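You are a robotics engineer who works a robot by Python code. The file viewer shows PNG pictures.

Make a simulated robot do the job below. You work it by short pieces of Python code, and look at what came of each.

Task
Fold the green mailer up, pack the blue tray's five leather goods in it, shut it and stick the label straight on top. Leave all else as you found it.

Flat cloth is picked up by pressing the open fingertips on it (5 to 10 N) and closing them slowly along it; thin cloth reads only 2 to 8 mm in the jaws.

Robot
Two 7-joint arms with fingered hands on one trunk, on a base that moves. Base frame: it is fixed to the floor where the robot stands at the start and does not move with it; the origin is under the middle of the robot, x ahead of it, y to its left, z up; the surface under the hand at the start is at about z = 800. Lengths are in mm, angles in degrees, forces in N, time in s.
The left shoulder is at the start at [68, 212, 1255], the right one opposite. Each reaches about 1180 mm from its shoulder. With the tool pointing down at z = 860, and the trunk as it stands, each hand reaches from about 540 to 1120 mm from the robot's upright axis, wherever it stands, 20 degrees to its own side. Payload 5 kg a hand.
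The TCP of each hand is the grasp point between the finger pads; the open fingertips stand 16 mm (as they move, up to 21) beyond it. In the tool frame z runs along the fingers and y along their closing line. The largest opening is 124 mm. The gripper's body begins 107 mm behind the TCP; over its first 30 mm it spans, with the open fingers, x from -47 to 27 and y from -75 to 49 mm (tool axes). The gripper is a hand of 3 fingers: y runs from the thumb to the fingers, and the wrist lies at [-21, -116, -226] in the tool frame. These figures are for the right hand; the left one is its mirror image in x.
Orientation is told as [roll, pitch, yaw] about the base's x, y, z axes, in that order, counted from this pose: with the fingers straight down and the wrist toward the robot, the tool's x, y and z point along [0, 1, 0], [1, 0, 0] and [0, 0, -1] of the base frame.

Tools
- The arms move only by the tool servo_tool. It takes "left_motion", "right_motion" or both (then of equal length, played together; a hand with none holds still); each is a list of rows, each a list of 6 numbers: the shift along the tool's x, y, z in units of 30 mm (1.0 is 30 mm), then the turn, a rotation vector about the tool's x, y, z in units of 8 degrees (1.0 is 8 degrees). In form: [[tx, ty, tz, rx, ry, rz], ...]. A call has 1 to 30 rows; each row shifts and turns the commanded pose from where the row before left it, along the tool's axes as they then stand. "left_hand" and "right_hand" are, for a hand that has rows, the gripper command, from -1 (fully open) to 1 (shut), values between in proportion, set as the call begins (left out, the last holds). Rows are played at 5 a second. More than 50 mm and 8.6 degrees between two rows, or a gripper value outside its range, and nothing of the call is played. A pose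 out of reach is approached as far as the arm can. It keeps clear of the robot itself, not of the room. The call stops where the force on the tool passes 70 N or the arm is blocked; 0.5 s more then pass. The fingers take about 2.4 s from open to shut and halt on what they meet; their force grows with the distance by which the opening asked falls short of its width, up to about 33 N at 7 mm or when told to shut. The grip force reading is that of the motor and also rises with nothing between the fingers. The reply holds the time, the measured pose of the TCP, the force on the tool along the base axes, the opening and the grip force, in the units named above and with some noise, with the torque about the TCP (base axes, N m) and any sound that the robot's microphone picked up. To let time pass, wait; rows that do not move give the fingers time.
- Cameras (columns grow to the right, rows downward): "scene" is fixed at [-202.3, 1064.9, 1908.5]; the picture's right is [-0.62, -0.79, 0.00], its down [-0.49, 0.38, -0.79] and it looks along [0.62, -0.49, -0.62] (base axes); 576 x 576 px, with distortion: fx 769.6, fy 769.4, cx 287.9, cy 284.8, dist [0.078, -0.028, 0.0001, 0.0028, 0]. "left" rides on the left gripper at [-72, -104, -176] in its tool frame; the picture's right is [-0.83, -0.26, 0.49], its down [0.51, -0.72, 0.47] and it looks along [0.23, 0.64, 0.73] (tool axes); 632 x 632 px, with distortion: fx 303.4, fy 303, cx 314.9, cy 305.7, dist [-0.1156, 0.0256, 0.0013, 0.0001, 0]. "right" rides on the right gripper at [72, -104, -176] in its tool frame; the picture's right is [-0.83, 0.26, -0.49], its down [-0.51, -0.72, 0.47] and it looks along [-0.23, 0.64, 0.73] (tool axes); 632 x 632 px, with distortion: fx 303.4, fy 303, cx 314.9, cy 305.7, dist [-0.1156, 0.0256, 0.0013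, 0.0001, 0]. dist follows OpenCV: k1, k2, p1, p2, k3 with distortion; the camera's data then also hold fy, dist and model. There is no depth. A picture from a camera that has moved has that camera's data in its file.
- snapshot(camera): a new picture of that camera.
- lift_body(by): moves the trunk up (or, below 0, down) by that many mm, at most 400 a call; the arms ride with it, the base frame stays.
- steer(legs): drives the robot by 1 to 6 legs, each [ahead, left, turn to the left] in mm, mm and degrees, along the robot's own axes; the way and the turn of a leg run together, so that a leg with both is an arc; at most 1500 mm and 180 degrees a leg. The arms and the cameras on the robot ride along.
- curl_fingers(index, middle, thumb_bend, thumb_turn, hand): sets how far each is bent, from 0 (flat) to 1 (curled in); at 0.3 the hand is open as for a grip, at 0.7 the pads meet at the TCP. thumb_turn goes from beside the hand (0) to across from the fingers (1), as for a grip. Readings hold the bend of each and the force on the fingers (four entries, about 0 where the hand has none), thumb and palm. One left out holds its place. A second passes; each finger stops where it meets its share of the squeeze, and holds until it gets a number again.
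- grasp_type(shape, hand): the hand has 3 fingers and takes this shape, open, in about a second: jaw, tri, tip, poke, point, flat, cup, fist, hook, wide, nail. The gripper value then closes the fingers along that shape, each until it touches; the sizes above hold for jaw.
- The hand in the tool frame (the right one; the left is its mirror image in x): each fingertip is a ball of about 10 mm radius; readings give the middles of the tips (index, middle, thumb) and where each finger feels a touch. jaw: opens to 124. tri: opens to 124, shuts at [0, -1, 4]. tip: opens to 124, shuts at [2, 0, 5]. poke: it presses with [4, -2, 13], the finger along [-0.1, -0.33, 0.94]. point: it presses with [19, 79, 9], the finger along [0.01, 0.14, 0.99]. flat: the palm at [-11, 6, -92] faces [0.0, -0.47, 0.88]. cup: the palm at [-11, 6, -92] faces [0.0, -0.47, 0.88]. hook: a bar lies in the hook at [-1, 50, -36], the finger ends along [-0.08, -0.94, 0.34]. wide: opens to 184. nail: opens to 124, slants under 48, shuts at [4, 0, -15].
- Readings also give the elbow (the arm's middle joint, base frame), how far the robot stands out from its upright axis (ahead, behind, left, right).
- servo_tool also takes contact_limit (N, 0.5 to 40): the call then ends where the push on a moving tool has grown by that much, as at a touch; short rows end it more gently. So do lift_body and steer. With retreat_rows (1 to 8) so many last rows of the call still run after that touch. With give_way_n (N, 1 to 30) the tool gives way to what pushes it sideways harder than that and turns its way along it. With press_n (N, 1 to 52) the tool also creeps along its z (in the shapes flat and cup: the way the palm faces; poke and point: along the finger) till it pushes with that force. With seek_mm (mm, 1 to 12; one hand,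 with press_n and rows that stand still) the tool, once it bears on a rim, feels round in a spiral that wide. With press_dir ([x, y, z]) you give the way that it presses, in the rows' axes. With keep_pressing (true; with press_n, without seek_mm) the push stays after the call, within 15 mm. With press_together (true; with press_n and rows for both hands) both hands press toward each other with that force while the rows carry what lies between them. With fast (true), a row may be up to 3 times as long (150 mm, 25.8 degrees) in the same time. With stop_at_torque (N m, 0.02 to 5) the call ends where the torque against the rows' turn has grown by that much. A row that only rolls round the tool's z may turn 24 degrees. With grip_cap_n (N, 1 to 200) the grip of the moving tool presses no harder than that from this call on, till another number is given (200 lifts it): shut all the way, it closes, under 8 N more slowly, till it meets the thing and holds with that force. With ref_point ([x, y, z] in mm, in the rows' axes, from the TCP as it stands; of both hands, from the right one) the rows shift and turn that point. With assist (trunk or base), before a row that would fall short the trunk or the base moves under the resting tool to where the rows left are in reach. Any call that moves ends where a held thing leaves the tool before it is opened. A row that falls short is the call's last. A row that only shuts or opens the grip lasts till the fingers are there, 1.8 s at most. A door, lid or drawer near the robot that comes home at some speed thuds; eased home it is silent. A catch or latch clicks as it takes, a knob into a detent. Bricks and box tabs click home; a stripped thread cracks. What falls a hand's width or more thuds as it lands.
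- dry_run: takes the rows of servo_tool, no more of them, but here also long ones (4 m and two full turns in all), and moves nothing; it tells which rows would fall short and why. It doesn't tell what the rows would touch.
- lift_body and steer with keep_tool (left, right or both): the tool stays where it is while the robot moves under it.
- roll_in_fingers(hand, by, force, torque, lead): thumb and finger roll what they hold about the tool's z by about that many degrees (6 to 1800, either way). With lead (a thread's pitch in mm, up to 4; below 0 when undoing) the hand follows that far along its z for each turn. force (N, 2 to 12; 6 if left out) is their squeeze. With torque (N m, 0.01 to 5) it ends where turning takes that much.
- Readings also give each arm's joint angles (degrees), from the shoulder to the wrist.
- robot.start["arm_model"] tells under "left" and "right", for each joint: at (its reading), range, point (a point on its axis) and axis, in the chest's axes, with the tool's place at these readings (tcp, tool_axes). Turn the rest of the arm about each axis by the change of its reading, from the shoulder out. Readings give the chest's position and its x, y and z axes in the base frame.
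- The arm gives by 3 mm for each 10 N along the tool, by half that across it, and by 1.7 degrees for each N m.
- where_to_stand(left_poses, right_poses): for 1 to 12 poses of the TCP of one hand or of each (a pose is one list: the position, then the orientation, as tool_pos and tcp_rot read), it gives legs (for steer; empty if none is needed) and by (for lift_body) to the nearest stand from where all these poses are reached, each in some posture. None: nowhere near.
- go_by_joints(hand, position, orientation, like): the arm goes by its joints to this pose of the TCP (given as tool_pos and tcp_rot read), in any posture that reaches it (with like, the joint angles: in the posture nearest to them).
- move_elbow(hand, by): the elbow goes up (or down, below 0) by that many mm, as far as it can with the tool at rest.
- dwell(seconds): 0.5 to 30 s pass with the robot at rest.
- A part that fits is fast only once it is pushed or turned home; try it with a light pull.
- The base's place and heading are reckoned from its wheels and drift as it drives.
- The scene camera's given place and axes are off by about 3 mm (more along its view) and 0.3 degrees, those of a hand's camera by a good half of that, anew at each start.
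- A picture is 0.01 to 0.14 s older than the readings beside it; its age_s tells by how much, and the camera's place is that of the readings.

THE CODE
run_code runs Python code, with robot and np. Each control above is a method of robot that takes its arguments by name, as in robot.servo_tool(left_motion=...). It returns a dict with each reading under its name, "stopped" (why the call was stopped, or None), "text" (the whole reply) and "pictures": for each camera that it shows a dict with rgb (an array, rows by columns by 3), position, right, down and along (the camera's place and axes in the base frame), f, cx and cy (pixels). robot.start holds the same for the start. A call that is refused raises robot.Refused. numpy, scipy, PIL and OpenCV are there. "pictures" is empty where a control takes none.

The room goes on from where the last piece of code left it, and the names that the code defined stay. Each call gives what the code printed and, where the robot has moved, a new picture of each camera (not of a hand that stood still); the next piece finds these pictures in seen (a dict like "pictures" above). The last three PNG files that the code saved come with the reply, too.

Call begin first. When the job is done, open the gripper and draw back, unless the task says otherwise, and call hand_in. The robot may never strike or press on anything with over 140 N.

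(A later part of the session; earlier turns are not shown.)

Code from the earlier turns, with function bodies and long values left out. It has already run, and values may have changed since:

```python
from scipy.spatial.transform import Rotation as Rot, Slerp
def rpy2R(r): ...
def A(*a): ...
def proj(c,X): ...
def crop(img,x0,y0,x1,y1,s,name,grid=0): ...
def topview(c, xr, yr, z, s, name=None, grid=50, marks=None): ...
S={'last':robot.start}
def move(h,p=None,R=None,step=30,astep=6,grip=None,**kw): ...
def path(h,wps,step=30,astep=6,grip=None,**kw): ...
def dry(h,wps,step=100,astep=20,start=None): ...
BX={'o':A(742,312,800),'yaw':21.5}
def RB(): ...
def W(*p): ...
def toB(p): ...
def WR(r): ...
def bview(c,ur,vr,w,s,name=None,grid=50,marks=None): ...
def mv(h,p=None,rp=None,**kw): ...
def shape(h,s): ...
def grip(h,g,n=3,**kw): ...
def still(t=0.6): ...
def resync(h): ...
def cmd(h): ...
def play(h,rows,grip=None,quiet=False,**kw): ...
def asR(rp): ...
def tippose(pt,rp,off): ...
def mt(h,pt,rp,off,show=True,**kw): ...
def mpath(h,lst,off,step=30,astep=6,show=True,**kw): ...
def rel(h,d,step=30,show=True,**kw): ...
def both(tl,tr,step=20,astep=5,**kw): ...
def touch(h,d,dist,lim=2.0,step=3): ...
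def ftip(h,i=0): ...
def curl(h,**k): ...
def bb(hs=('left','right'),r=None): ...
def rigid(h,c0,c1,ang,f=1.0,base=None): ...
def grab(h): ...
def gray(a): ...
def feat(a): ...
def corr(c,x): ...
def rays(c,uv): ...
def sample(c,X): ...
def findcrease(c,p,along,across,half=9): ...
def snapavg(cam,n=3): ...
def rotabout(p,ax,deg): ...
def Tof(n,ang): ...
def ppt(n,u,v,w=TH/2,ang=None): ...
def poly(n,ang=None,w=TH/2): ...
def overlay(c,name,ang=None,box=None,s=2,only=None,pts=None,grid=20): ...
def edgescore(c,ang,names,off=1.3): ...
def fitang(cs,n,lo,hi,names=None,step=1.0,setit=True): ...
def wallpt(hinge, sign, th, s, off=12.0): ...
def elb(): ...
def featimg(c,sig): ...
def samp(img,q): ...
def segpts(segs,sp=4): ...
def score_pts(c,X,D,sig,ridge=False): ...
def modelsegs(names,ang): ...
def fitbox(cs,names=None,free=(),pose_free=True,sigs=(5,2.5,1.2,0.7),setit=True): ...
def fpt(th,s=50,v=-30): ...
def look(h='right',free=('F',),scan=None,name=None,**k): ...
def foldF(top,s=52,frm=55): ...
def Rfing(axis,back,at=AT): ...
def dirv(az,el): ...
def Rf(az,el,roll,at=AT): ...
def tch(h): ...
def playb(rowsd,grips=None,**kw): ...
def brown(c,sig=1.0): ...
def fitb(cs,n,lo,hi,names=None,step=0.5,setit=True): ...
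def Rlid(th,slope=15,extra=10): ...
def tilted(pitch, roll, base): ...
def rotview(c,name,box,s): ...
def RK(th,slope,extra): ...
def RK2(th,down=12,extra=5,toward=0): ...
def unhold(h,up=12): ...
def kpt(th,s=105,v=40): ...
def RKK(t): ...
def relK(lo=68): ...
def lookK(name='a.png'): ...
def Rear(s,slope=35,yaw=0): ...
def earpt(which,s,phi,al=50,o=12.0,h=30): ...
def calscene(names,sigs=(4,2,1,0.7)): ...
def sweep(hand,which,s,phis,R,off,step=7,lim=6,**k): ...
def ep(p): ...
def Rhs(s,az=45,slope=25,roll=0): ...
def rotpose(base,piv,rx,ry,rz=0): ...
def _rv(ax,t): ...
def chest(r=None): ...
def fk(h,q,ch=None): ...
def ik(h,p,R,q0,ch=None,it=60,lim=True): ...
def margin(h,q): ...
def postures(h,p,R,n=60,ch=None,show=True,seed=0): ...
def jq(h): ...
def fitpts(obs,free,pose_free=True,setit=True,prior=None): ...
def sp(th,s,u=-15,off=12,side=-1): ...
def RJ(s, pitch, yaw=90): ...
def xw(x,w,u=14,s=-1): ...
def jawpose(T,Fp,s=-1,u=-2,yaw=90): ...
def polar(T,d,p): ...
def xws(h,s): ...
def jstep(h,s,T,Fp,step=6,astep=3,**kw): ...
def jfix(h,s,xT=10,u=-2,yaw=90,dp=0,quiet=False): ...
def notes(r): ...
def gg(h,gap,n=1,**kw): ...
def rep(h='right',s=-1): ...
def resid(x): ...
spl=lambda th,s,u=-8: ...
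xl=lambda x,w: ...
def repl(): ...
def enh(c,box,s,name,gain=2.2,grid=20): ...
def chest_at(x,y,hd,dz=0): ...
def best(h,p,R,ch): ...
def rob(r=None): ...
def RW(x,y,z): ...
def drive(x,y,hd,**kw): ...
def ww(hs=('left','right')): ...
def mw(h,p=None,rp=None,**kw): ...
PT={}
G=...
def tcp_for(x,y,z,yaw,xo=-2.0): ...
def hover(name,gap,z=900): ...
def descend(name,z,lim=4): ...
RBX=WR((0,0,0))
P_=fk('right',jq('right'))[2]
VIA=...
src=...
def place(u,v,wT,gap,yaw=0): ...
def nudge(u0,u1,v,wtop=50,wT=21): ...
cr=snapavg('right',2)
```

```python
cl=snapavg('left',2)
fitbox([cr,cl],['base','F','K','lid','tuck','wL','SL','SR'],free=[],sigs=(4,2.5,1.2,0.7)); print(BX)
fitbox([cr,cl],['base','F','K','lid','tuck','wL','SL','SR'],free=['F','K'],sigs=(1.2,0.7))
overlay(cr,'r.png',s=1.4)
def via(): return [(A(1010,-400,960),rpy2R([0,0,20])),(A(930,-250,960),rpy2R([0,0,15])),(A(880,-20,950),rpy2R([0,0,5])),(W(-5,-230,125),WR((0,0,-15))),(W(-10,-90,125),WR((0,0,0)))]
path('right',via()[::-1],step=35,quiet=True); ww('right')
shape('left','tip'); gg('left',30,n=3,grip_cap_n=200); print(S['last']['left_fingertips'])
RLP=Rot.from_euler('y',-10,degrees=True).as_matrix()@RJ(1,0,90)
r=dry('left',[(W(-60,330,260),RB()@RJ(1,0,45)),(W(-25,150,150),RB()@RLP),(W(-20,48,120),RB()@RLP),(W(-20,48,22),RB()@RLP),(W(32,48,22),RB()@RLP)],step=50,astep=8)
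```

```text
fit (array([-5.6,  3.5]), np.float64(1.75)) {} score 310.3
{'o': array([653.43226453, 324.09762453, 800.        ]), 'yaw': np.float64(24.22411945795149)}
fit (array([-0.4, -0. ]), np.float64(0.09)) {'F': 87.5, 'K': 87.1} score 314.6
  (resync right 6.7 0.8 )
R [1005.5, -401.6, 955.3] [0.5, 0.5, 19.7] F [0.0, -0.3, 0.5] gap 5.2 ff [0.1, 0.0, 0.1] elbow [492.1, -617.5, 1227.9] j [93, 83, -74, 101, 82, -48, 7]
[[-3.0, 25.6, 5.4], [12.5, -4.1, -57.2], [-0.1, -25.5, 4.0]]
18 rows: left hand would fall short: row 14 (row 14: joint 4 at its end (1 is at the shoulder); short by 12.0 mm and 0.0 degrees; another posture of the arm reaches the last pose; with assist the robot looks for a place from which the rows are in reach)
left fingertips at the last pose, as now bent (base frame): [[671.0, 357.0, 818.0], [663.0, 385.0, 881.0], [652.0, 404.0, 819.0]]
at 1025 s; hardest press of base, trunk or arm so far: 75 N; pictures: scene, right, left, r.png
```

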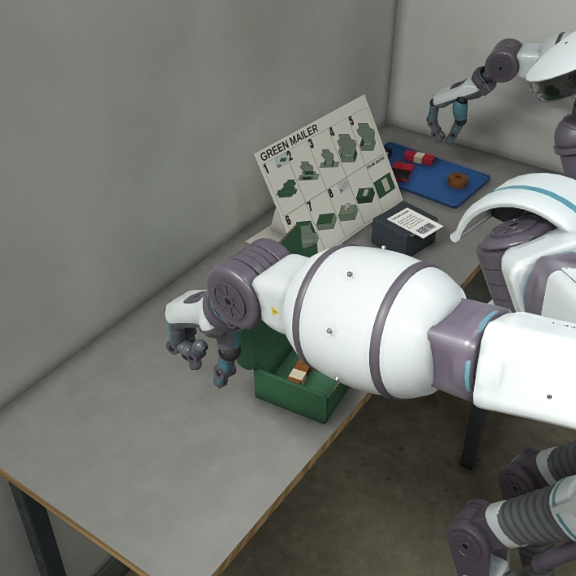

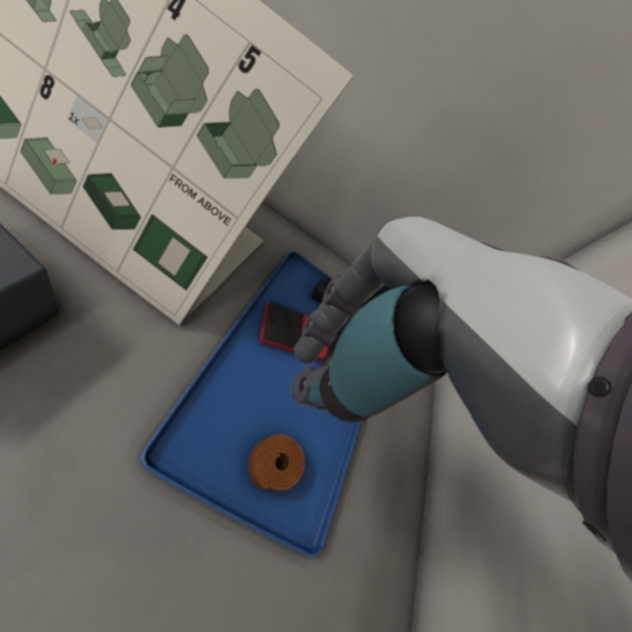

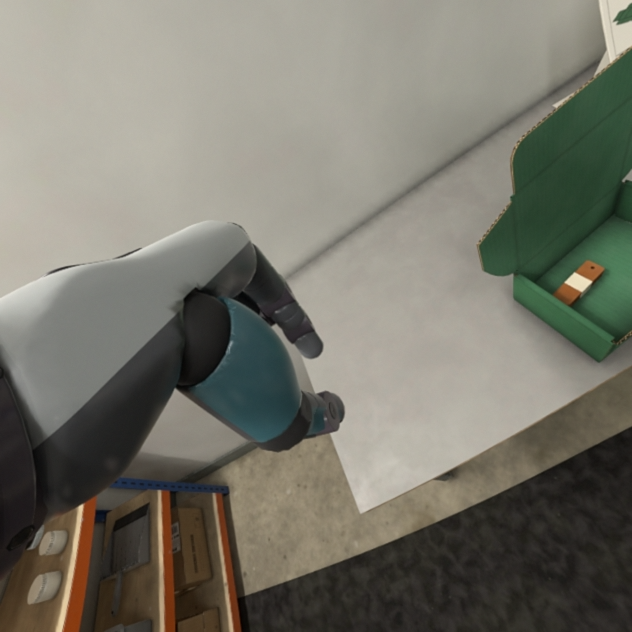

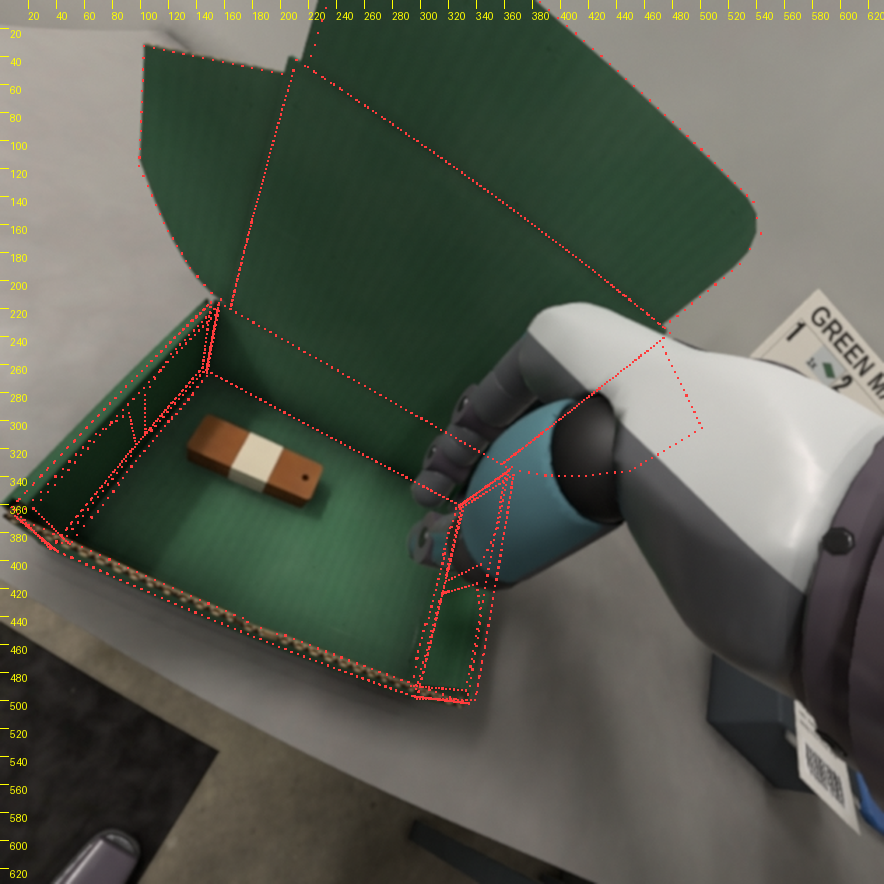

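```python
src='''
def tiltR(t,R): return Rot.from_euler('y',-t,degrees=True).as_matrix()@R
def lpush_in(u0,v):
    R0=RB()@RJ(1,0,90)
    wps=[(W(-50,300,220),RB()@RJ(1,0,55)),(W(-12,170,125),R0),(W(max(u0,-12),v,102),R0),(W(u0,v,60),RB()@tiltR(2,RJ(1,0,90))),(W(u0,v,36),RB()@tiltR(5,RJ(1,0,90)))]
    return wps
'''
open('h19.py','w').write(src); exec(src)
wps=lpush_in(-14,44)
r=dry('left',wps+[(W(-14,44,21.5),RB()@tiltR(5,RJ(1,0,90))),(W(33,44,21.5),RB()@tiltR(9,RJ(1,0,90)))],step=50,astep=8)
if 'every row' in r['text']:
    path('left',wps,step=25,quiet=True); bb('left'); ww('left')
    cl=snapavg('left',2); overlay(cl,'l.png',s=1.4,only=['base','F','K','lid','IL','IR'])
```

```text
18 rows: every row is in reach
left fingertips at the last pose, as now bent (base frame): [[674.0, 354.0, 817.0], [667.0, 382.0, 880.0], [655.0, 401.0, 818.0]]
L [-15.5  43.3  36.8] [  4.7  -0.1 -90.2] F [ 1.7 -0.1 -0.6] tips [[-18.2, 17.7, 31.2], [-7.7, 47.5, 94.8], [-15.2, 68.8, 32.8]] gap 28.8 ff [0.0, 0.1, 0.0, 0.1, 0.0, 0.1]
L [621.1, 357.0, 836.8] [4.7, -0.1, -65.9] F [1.6, 0.6, -0.6] gap 28.8 ff [0.0, 0.1, 0.0] elbow [266.0, 734.2, 1223.3] j [84, 88, -89, 137, 81, -35, -31]
at 1030 s; hardest press of base, trunk or arm so far: 75 N; pictures: scene, left, l.png
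```

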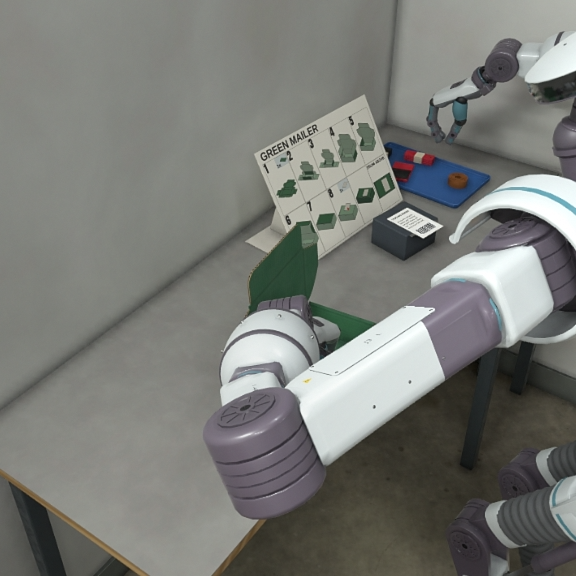

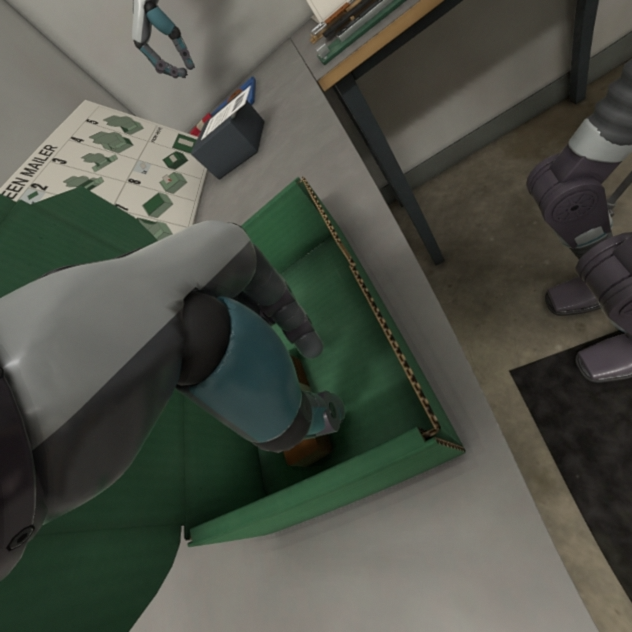

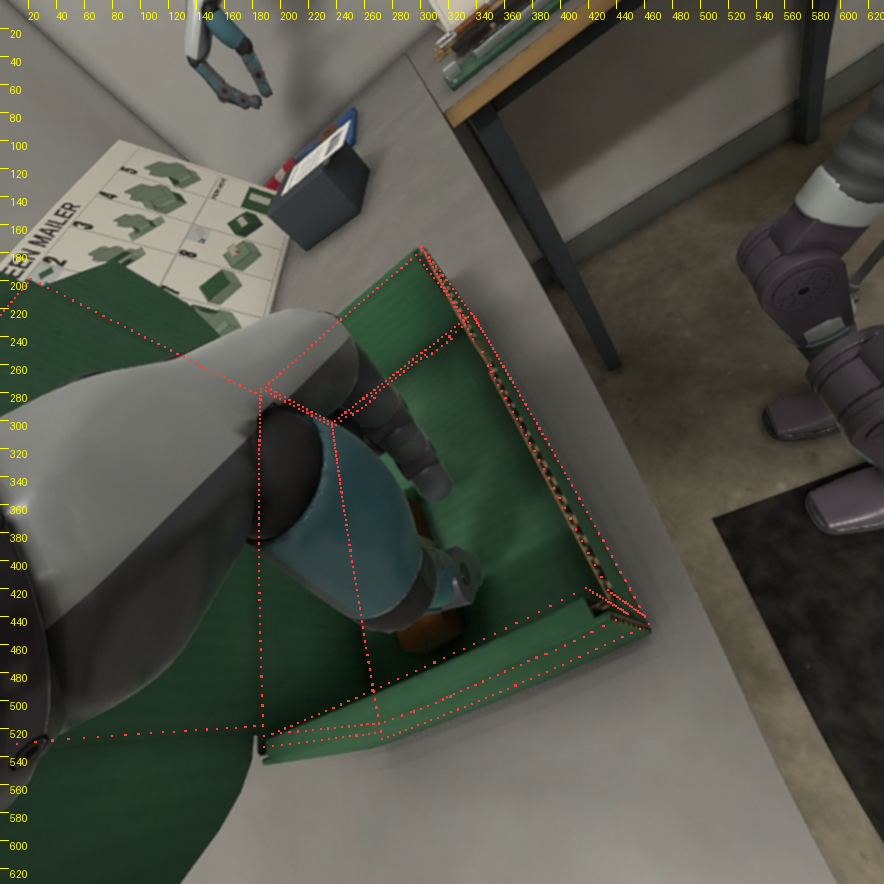

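```python
RJL=RJ(1,0,87)
mv('left',(-14,45,21.5),tiltR(5,RJL),step=4,contact_limit=3)
mv('left',(33,45,21.5),tiltR(9,RJL),step=4,contact_limit=3)
mv('left',(10,45,24),tiltR(5,RJL),step=10)
def lout():
    R0=RB()@RJ(1,0,90)
    path('left',[(W(0,45,60),RB()@tiltR(2,RJ(1,0,90))),(W(-5,46,102),R0),(W(-12,170,125),R0),(W(-50,300,220),RB()@RJ(1,0,55)),(W(-60,330,260),RB()@RJ(1,0,20))],step=25,quiet=True); ww('left')
lout()
cl=snapavg('left',2); fitbox([cl],['base','F','K','lid','tuck','wL','SL','SR'],free=[],sigs=(2.5,1.2,0.7)); overlay(cl,'l.png',box=(332,80,632,420),s=2.6)
bview(cl,(-90,90),(-130,130),24.3,3.2,'t.png',grid=25)
```

```text
L [-14.5  44.8  22.4] [  4.9  -0.4 -87. ] F [ 0.5 -0.   0. ] tips [[-15.7, 19.0, 16.9], [-7.2, 49.7, 80.4], [-15.6, 70.2, 18.2]] gap 28.8 ff [0.0, 0.0, 0.0, 0.0, 0.0, 0.1]
L [31.6 43.4 22.4] [  8.9  -0.6 -87.1] F [0.6 0.2 0. ] tips [[30.8, 17.7, 16.9], [34.9, 48.3, 80.8], [30.8, 68.9, 18.2]] gap 28.8 ff [0.0, 0.1, 0.0, 0.1, 0.1, 0.1]
L [10.3 44.9 24.8] [  5.2  -0.6 -87.1] F [ 0.1 -0.6  0.1] tips [[9.1, 19.2, 19.4], [17.4, 50.0, 82.9], [9.3, 70.4, 20.5]] gap 28.8 ff [0.0, 0.1, 0.0, 0.1, 0.0, 0.1]
L [462.7, 599.9, 1062.0] [-0.4, 0.3, 4.3] F [0.3, 0.6, -0.4] gap 28.8 ff [0.1, 0.0, 0.0] elbow [-63.6, 537.6, 1435.4] j [86, 142, -75, 143, 103, -33, -3]
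fit (array([ 2.2, -0.6]), np.float64(-0.05)) {} score 216.5
at 1040 s; hardest press of base, trunk or arm so far: 75 N; pictures: scene, left, l.png, t.png
```

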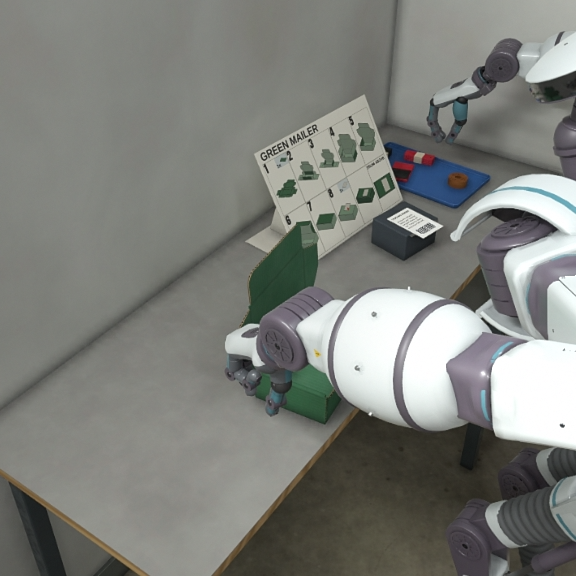

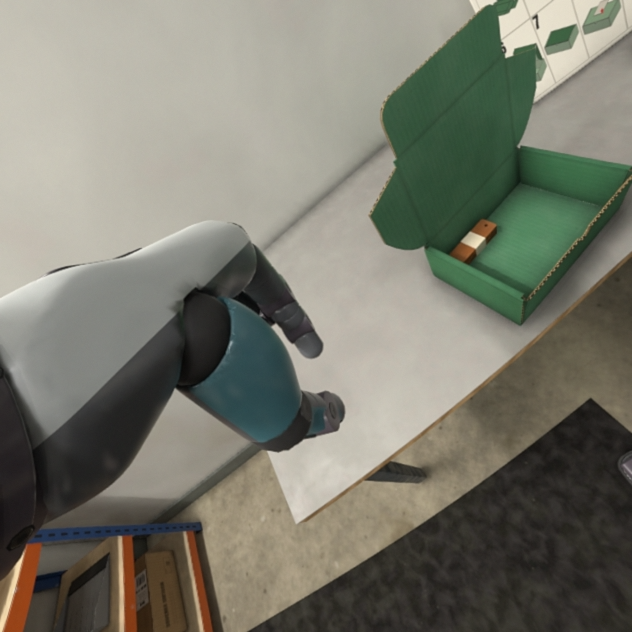

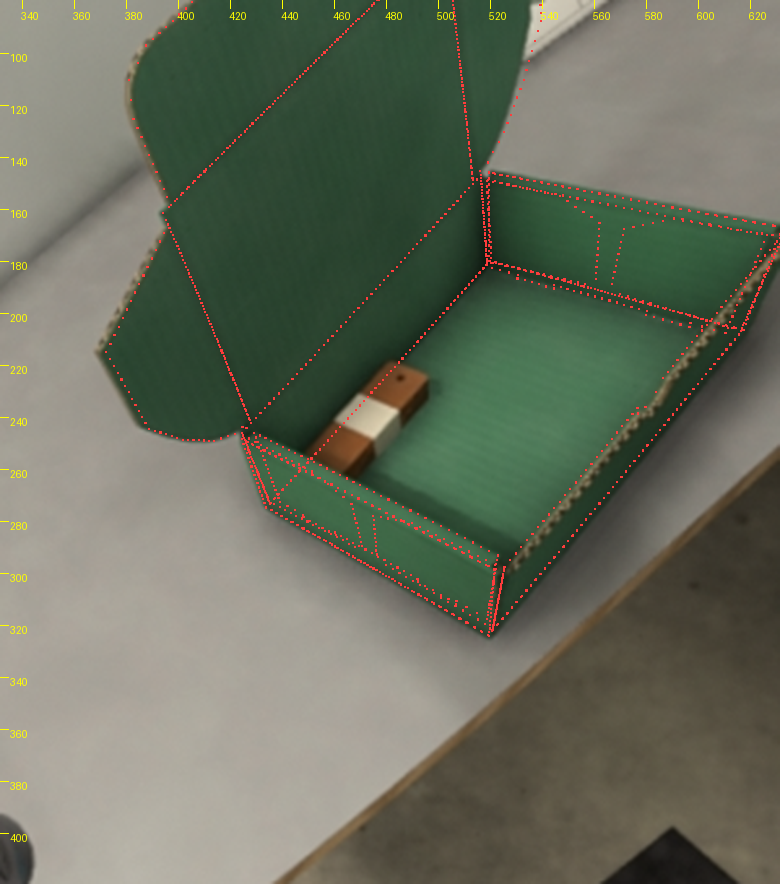

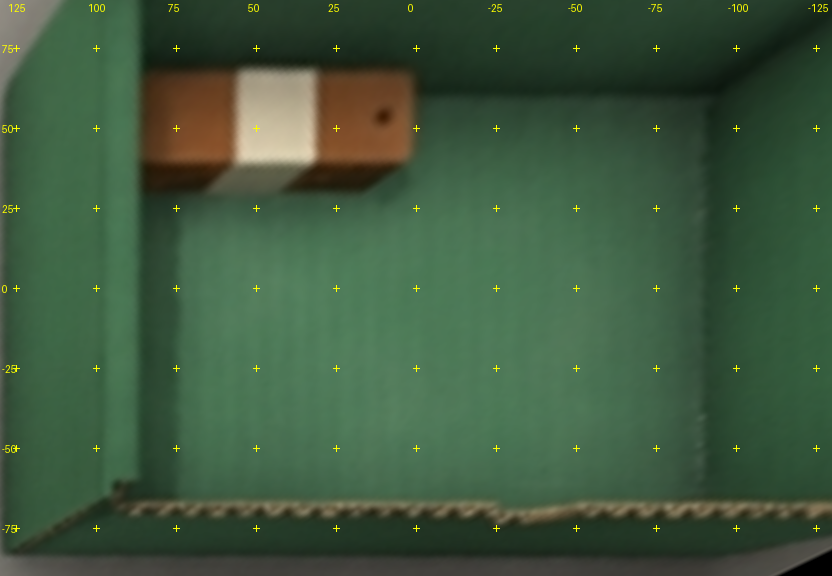

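```python
def tcp_for(x,y,z,yaw,xo=-3.0):
    R=rpy2R([0,0,yaw]); return A(x,y,z)-R@A(xo,0,0),R
mw('right',(1110,-470,930),[0,0,24],step=25,grip=1-98/62,grip_cap_n=200)
hover('red',97,875)
cr=snapavg('right',2); crop(cr,130,230,430,530,3,'r.png',grid=20); print(proj(cr,PT['red hole']))
topview(cr,(1040,1280),(-530,-300),825.7,3,'t.png',grid=25)
```

```text
R [1111.0, -469.4, 932.0] [-0.5, -0.2, 23.8] F [0.6, -0.1, -0.1] gap 96.9 ff [0.0, 0.0, 0.0] elbow [572.6, -578.6, 1204.1] j [98, 72, -77, 75, 96, -48, -18]
R [1141.5, -468.1, 876.3] [-0.3, -0.1, 24.9] F [0.0, -0.4, -0.2] gap 98.9 ff [0.0, 0.0, 0.0] elbow [608.4, -552.4, 1180.7] j [95, 67, -78, 66, 100, -45, -25]
[273.41001763 425.41211611]
at 1044 s; hardest press of base, trunk or arm so far: 75 N; pictures: scene, right, r.png, t.png
```

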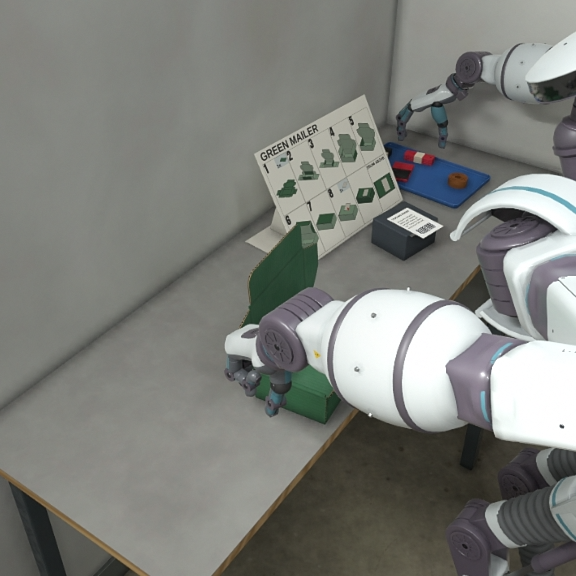

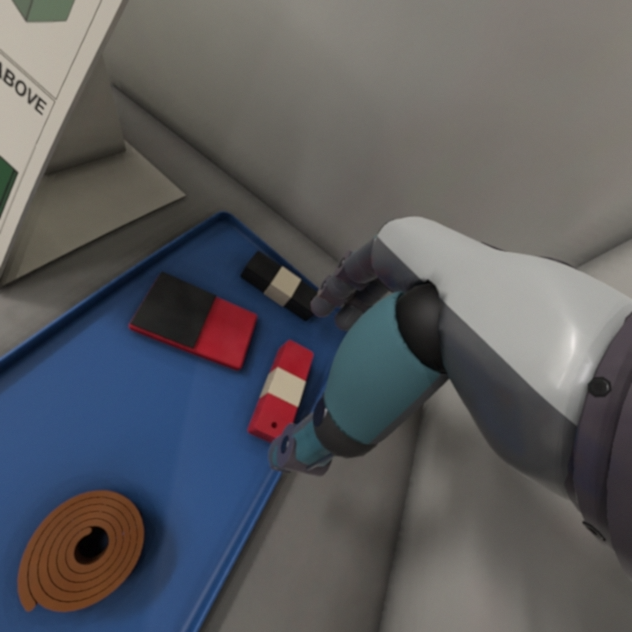

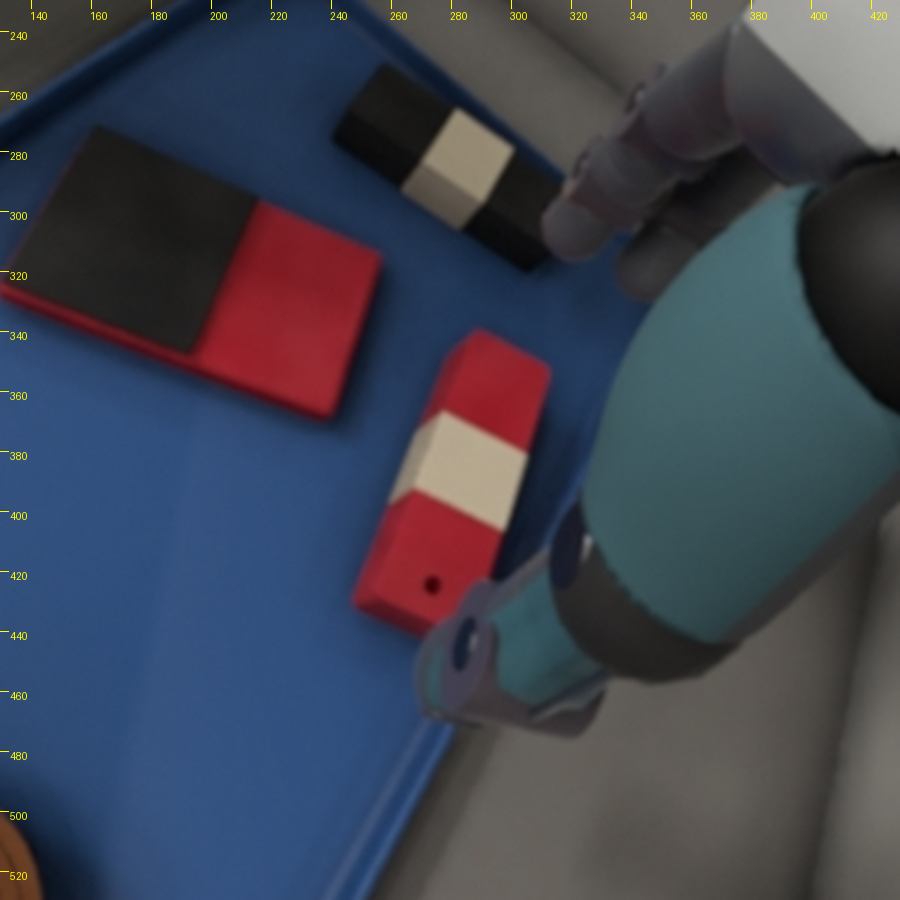

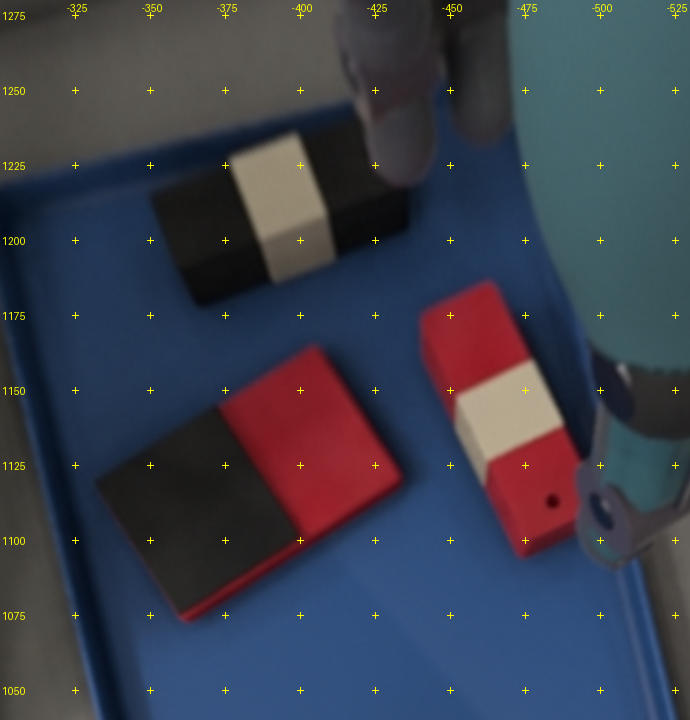

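```python
descend('red',824.5,lim=3)
r=grip('right',1.0,n=5,grip_cap_n=12); ww('right')
p,R=cmd('right'); mw('right',p+A(0,0,38),step=8)
if 78<S['last']['right_finger_gap']<88:
    p,R=tcp_for(1054,-414,862,-40); mw('right',p,R,step=15,astep=6)
    cr=snapavg('right',1); crop(cr,130,230,430,530,3,'r.png',grid=20)
```

```text
R [1142.5, -468.3, 826.7] [-0.3, -0.1, 24.9] F [0.4, 0.1, 0.1] gap 98.9 ff [0.1, 0.0, 0.0] elbow [613.9, -542.8, 1157.5] j [90, 64, -77, 63, 101, -42, -28]
tips [[1191.6, -436.6, 822.0], [1201.9, -458.3, 822.0], [1089.5, -493.4, 822.7]]
R [1142.4, -468.3, 826.6] [-0.3, -0.1, 24.9] F [2.0, -0.2, -0.6] gap 80.4 ff [6.6, 4.7, 11.0] elbow [618.4, -544.4, 1159.3] j [90, 64, -77, 63, 101, -42, -28]
R [1142.2, -467.9, 864.0] [-0.3, -0.2, 24.9] F [0.8, -0.5, -0.7] gap 80.4 ff [6.5, 4.6, 11.2] elbow [611.5, -551.5, 1170.8] j [94, 66, -78, 66, 100, -44, -26]
R [1057.9, -411.5, 864.3] [0.1, -0.9, -39.7] F [0.3, 0.7, 0.6] gap 80.1 ff [6.4, 4.8, 11.1] elbow [578.5, -575.2, 1191.3] j [94, 71, -83, 97, 42, -71, 86]
at 1052 s; hardest press of base, trunk or arm so far: 75 N; pictures: scene, right, r.png
```

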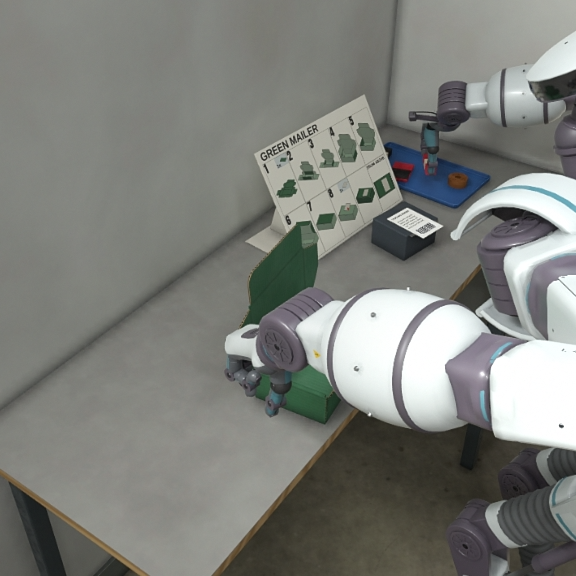

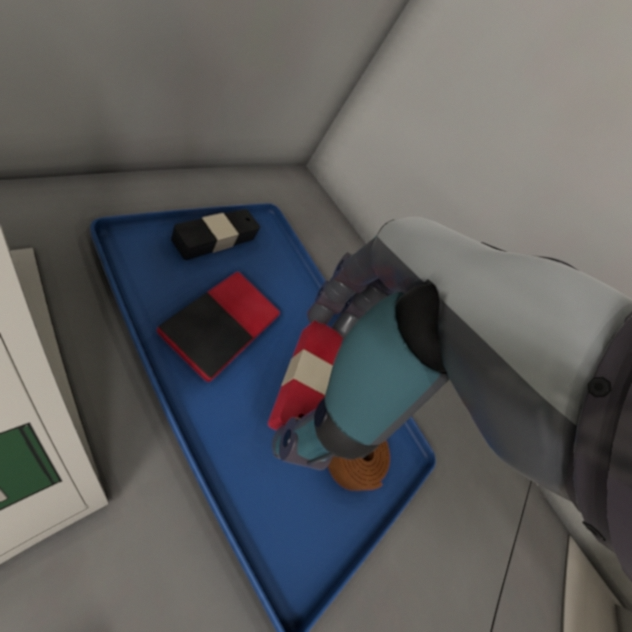

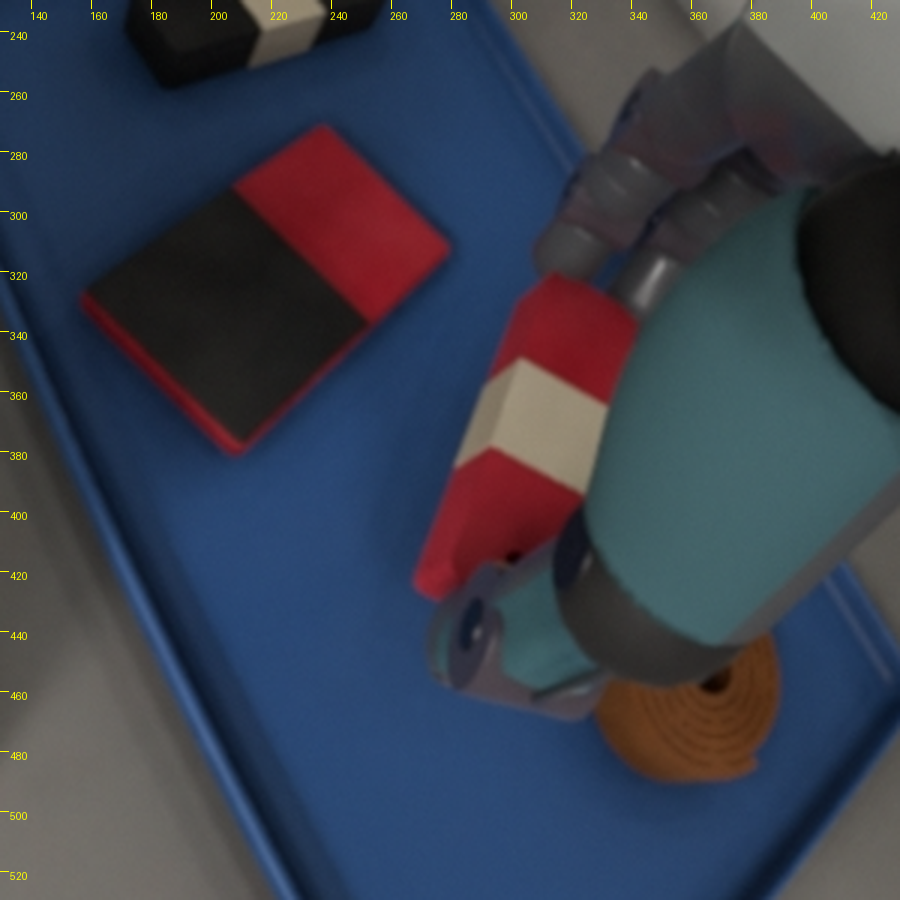

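```python
p,R=tcp_for(1054,-414,836,-40); move('right',p,R,step=10,quiet=True)
p,R=tcp_for(1054,-414,823,-40); mw('right',p,R,step=2,contact_limit=2)
gg('right',96,n=4); resync('right'); ww('right')
p,R=cmd('right'); mw('right',p+A(0,0,50),step=12)
G['red']=(1055,-414,50)
hover('red',42,880)
cr=snapavg('right',2); topview(cr,(930,1170),(-530,-300),825.7,3,'t.png',grid=25)
```

```text
R [1057.3, -411.6, 825.7] [-0.1, -0.6, -39.7] F [-0.2, 0.4, -0.1] gap 80.1 ff [6.5, 4.9, 11.5] elbow [587.1, -567.5, 1178.1] j [91, 69, -84, 95, 40, -68, 88]
  STOPPED: stopped in row 7 (right hand): the force on the tool changed by as much as was asked; the commanded pose now lies on the row's line, as far along as the tool got
R [1057.4, -411.7, 825.6] [-0.1, -0.7, -39.7] F [-0.2, 0.4, 0.4] gap 96.5 ff [0.0, 0.0, 0.0] elbow [581.6, -568.2, 1174.6] j [91, 69, -84, 95, 40, -68, 88]
R [1056.8, -414.0, 875.3] [-0.1, -0.7, -39.7] F [0.3, 0.1, -0.2] gap 96.5 ff [0.0, 0.0, 0.0] elbow [578.1, -572.4, 1188.9] j [93, 71, -81, 98, 43, -72, 85]
R [1053.0, -411.4, 879.3] [0.1, -0.3, 49.7] F [-0.1, 0.1, -0.3] gap 40.8 ff [0.1, 0.0, 0.1] elbow [564.7, -581.2, 1189.5] j [91, 73, -76, 78, 112, -51, -49]
at 1062 s; hardest press of base, trunk or arm so far: 75 N; pictures: scene, right, t.png
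```

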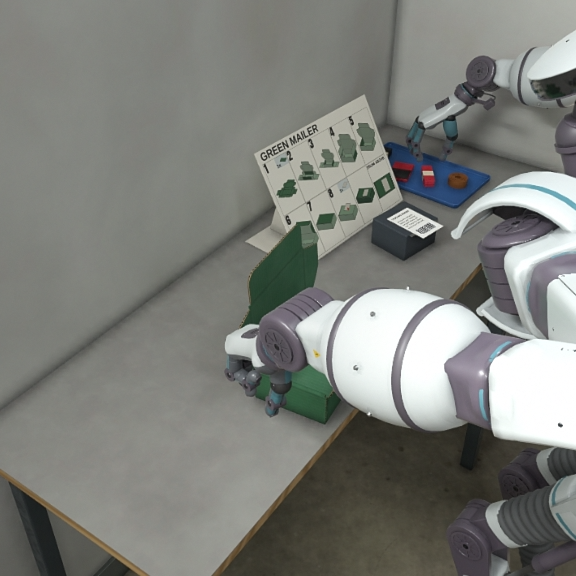

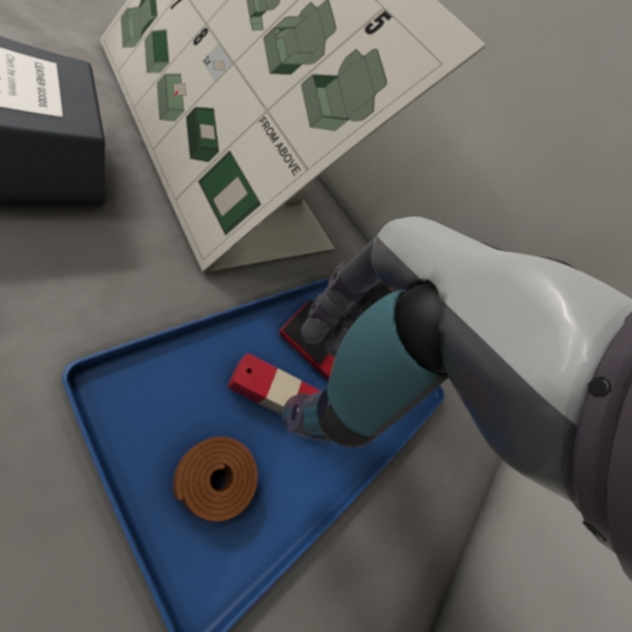

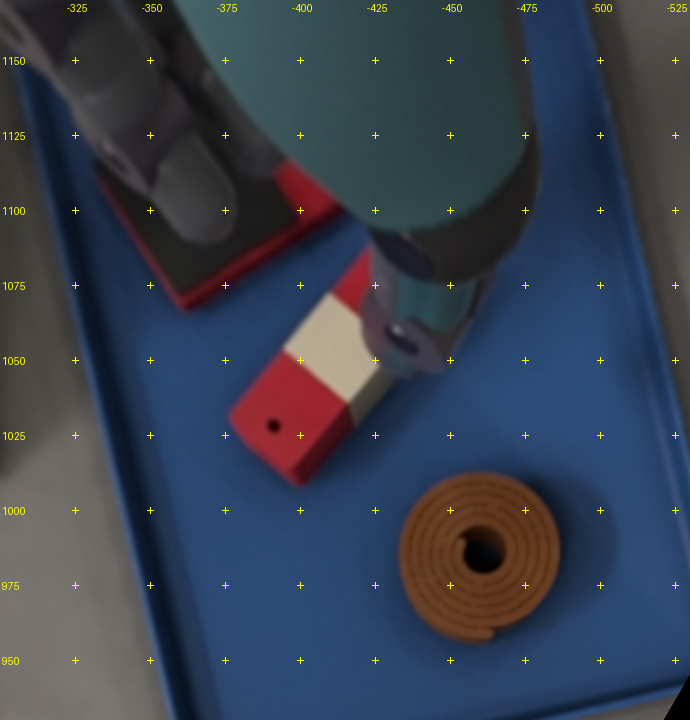

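```python
G['red']=(1054.5,-413,51)
descend('red',823,lim=3)
r=grip('right',1.0,n=5,grip_cap_n=12); ww('right')
p,R=cmd('right'); mw('right',p+A(0,0,45),step=10)
assert 20<S['last']['right_finger_gap']<30
mw('left',W(-70,380,300),WR((0,0,-15)),step=25)
r=dry('right',via()+[(W(-5,45,118),WR((0,0,0))),(W(-7,45,22),WR((0,0,0)))],step=60,astep=8)
if 'every row' in r['text']:
    path('right',via(),step=30,quiet=True); ww('right')
    cr=snapavg('right',2); cl=snapavg('left',2); fitbox([cr,cl],['base','F','K','lid','tuck','wL','SL','SR'],free=[],sigs=(1.2,0.7)); bview(cr,(-90,90),(-130,130),24.3,3.2,'t.png',grid=25)
```

```text
R [1051.4, -411.2, 821.8] [0.0, -0.4, 50.4] F [-0.6, 0.4, 0.0] gap 40.8 ff [0.0, 0.0, 0.1] elbow [574.8, -577.0, 1175.7] j [88, 70, -78, 75, 115, -47, -54]
tips [[1064.5, -381.5, 817.1], [1082.1, -397.3, 816.5], [1030.9, -435.8, 817.6]]
R [1051.5, -411.2, 821.9] [-0.1, -0.4, 50.4] F [-0.7, -0.9, 0.6] gap 23.6 ff [8.0, 3.2, 11.1] elbow [574.8, -577.0, 1175.7] j [88, 70, -78, 75, 115, -47, -54]
R [1050.7, -412.0, 867.1] [-0.1, -0.4, 50.4] F [-0.1, 0.8, -1.2] gap 23.6 ff [7.9, 3.1, 11.0] elbow [564.8, -582.0, 1190.8] j [90, 72, -76, 78, 113, -50, -50]
L [436.7, 643.0, 1100.5] [-0.4, 0.1, 9.1] F [0.4, 0.5, 0.8] gap 28.8 ff [0.1, 0.0, 0.0] elbow [-88.4, 508.0, 1433.2] j [89, 145, -74, 138, 111, -38, -8]
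23 rows: every row is in reach
right fingertips at the last pose, as now bent (base frame): [[648.0, 380.0, 820.0], [659.0, 358.0, 821.0], [612.0, 354.0, 822.0]]
R [685.6, 239.0, 928.5] [0.2, -0.1, 24.1] F [-0.2, 0.5, -0.8] gap 23.4 ff [8.0, 3.1, 11.0] elbow [790.9, -218.6, 1103.8] j [96, 19, -90, 134, 35, -101, 92]
fit (array([-0.7,  0.1]), np.float64(-0.15)) {} score 322.7
at 1076 s; hardest press of base, trunk or arm so far: 75 N; pictures: scene, right, left, t.png
```

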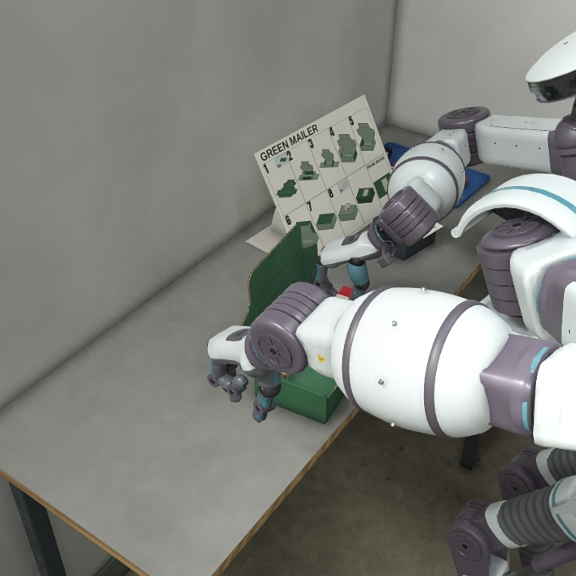

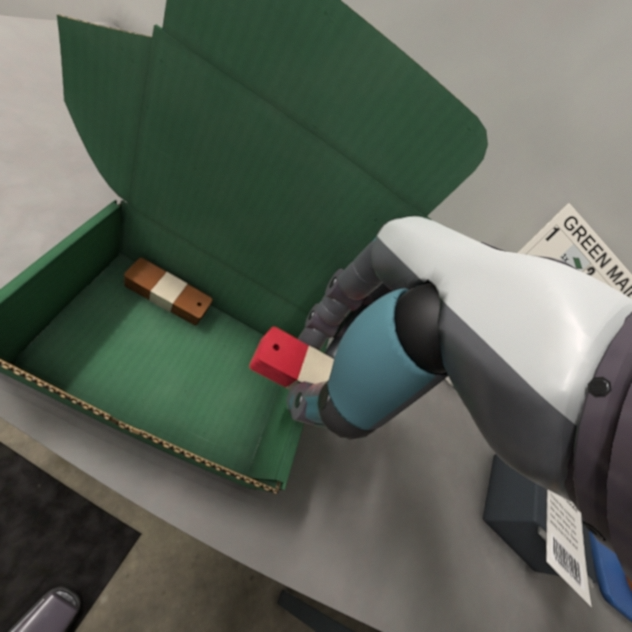

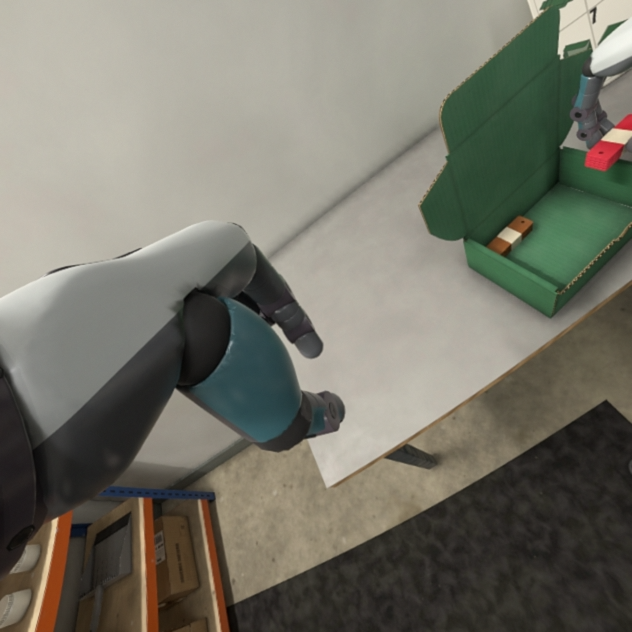

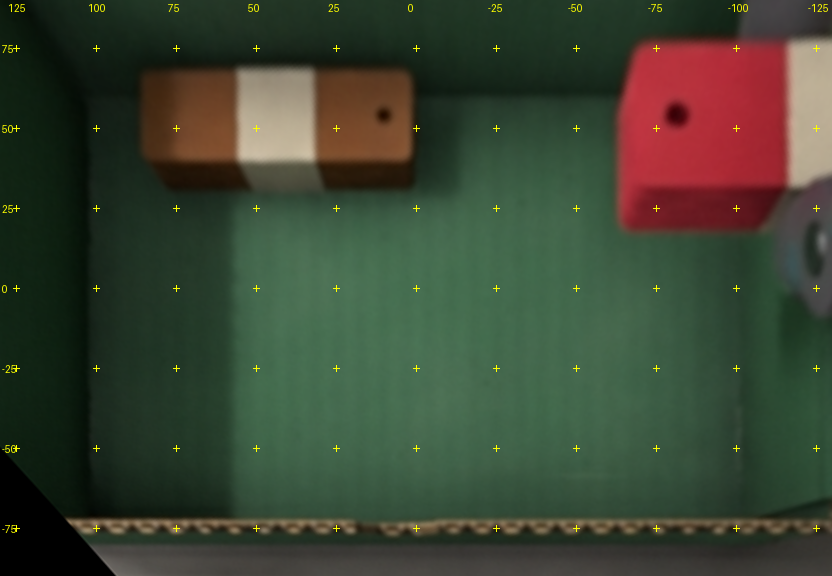

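```python
place(-6,47,20.5,34)
rel('right',(0,0,95),step=15)
mv('right',(-10,-50,120),(0,0,0),step=20)
cr=snapavg('right',2); cl=snapavg('left',2); fitbox([cr,cl],['base','F','K','lid','tuck','wL','SL','SR'],free=[],sigs=(1.2,0.7)); bview(cr,(-90,90),(-130,130),24.3,3.2,'t.png',grid=25)
path('right',via()[::-1],step=35,quiet=True); ww('right')
```

```text
R [-2.6 48.5 25.7] [ 0.3 -0.2 -0. ] F [ 0.5  0.4 -0.2] tips [[17.4, 56.3, 20.8], [18.5, 33.2, 21.4], [-27.5, 48.5, 22.6]] gap 23.5 ff [7.6, 4.1, 0.0, 0.0, 11.0, 0.0]
  STOPPED: stopped in row 8 (right hand): the force on the tool changed by as much as was asked; the commanded pose now lies on the row's line, as far along as t
R [-2.8 48.6 26.1] [ 0.3 -0.2 -0. ] F [-0.5  0.6  0.5] tips [[22.6, 57.1, 21.2], [23.3, 32.9, 21.9], [-31.8, 47.7, 22.9]] gap 33.8 ff [0.0, 1.2, 0.1, 0.0, 0.1, 0.0]
R [ -3.5  47.7 121.1] [ 0.4 -0.1 -0.1] F [-0.3  0.5 -0.8] tips [[22.3, 55.8, 115.9], [22.7, 32.1, 117.7], [-32.5, 46.9, 117.9]] gap 34.3 ff [0.1, 0.0, 0.0, 0.0, 0.0, 0.0]
R [ -9.4 -50.5 121.2] [0.3 0.  0.1] F [0.1 1.2 0.4] tips [[16.4, -42.4, 115.9], [16.9, -66.1, 117.8], [-38.4, -51.5, 118.1]] gap 34.3 ff [0.0, 0.1, 0.0, 0.1, 0.0, 0.0]
fit (array([-0.9, -0. ]), np.float64(0.08)) {} score 351.8
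R [1008.2, -399.7, 960.8] [-0.1, 0.2, 19.8] F [-0.3, 0.1, 1.0] gap 34.8 ff [0.0, 0.0, 0.1] elbow [490.4, -613.4, 1233.9] j [92, 83, -73, 101, 82, -48, 8]
at 1093 s; hardest press of base, trunk or arm so far: 75 N; pictures: scene, right, t.png
```

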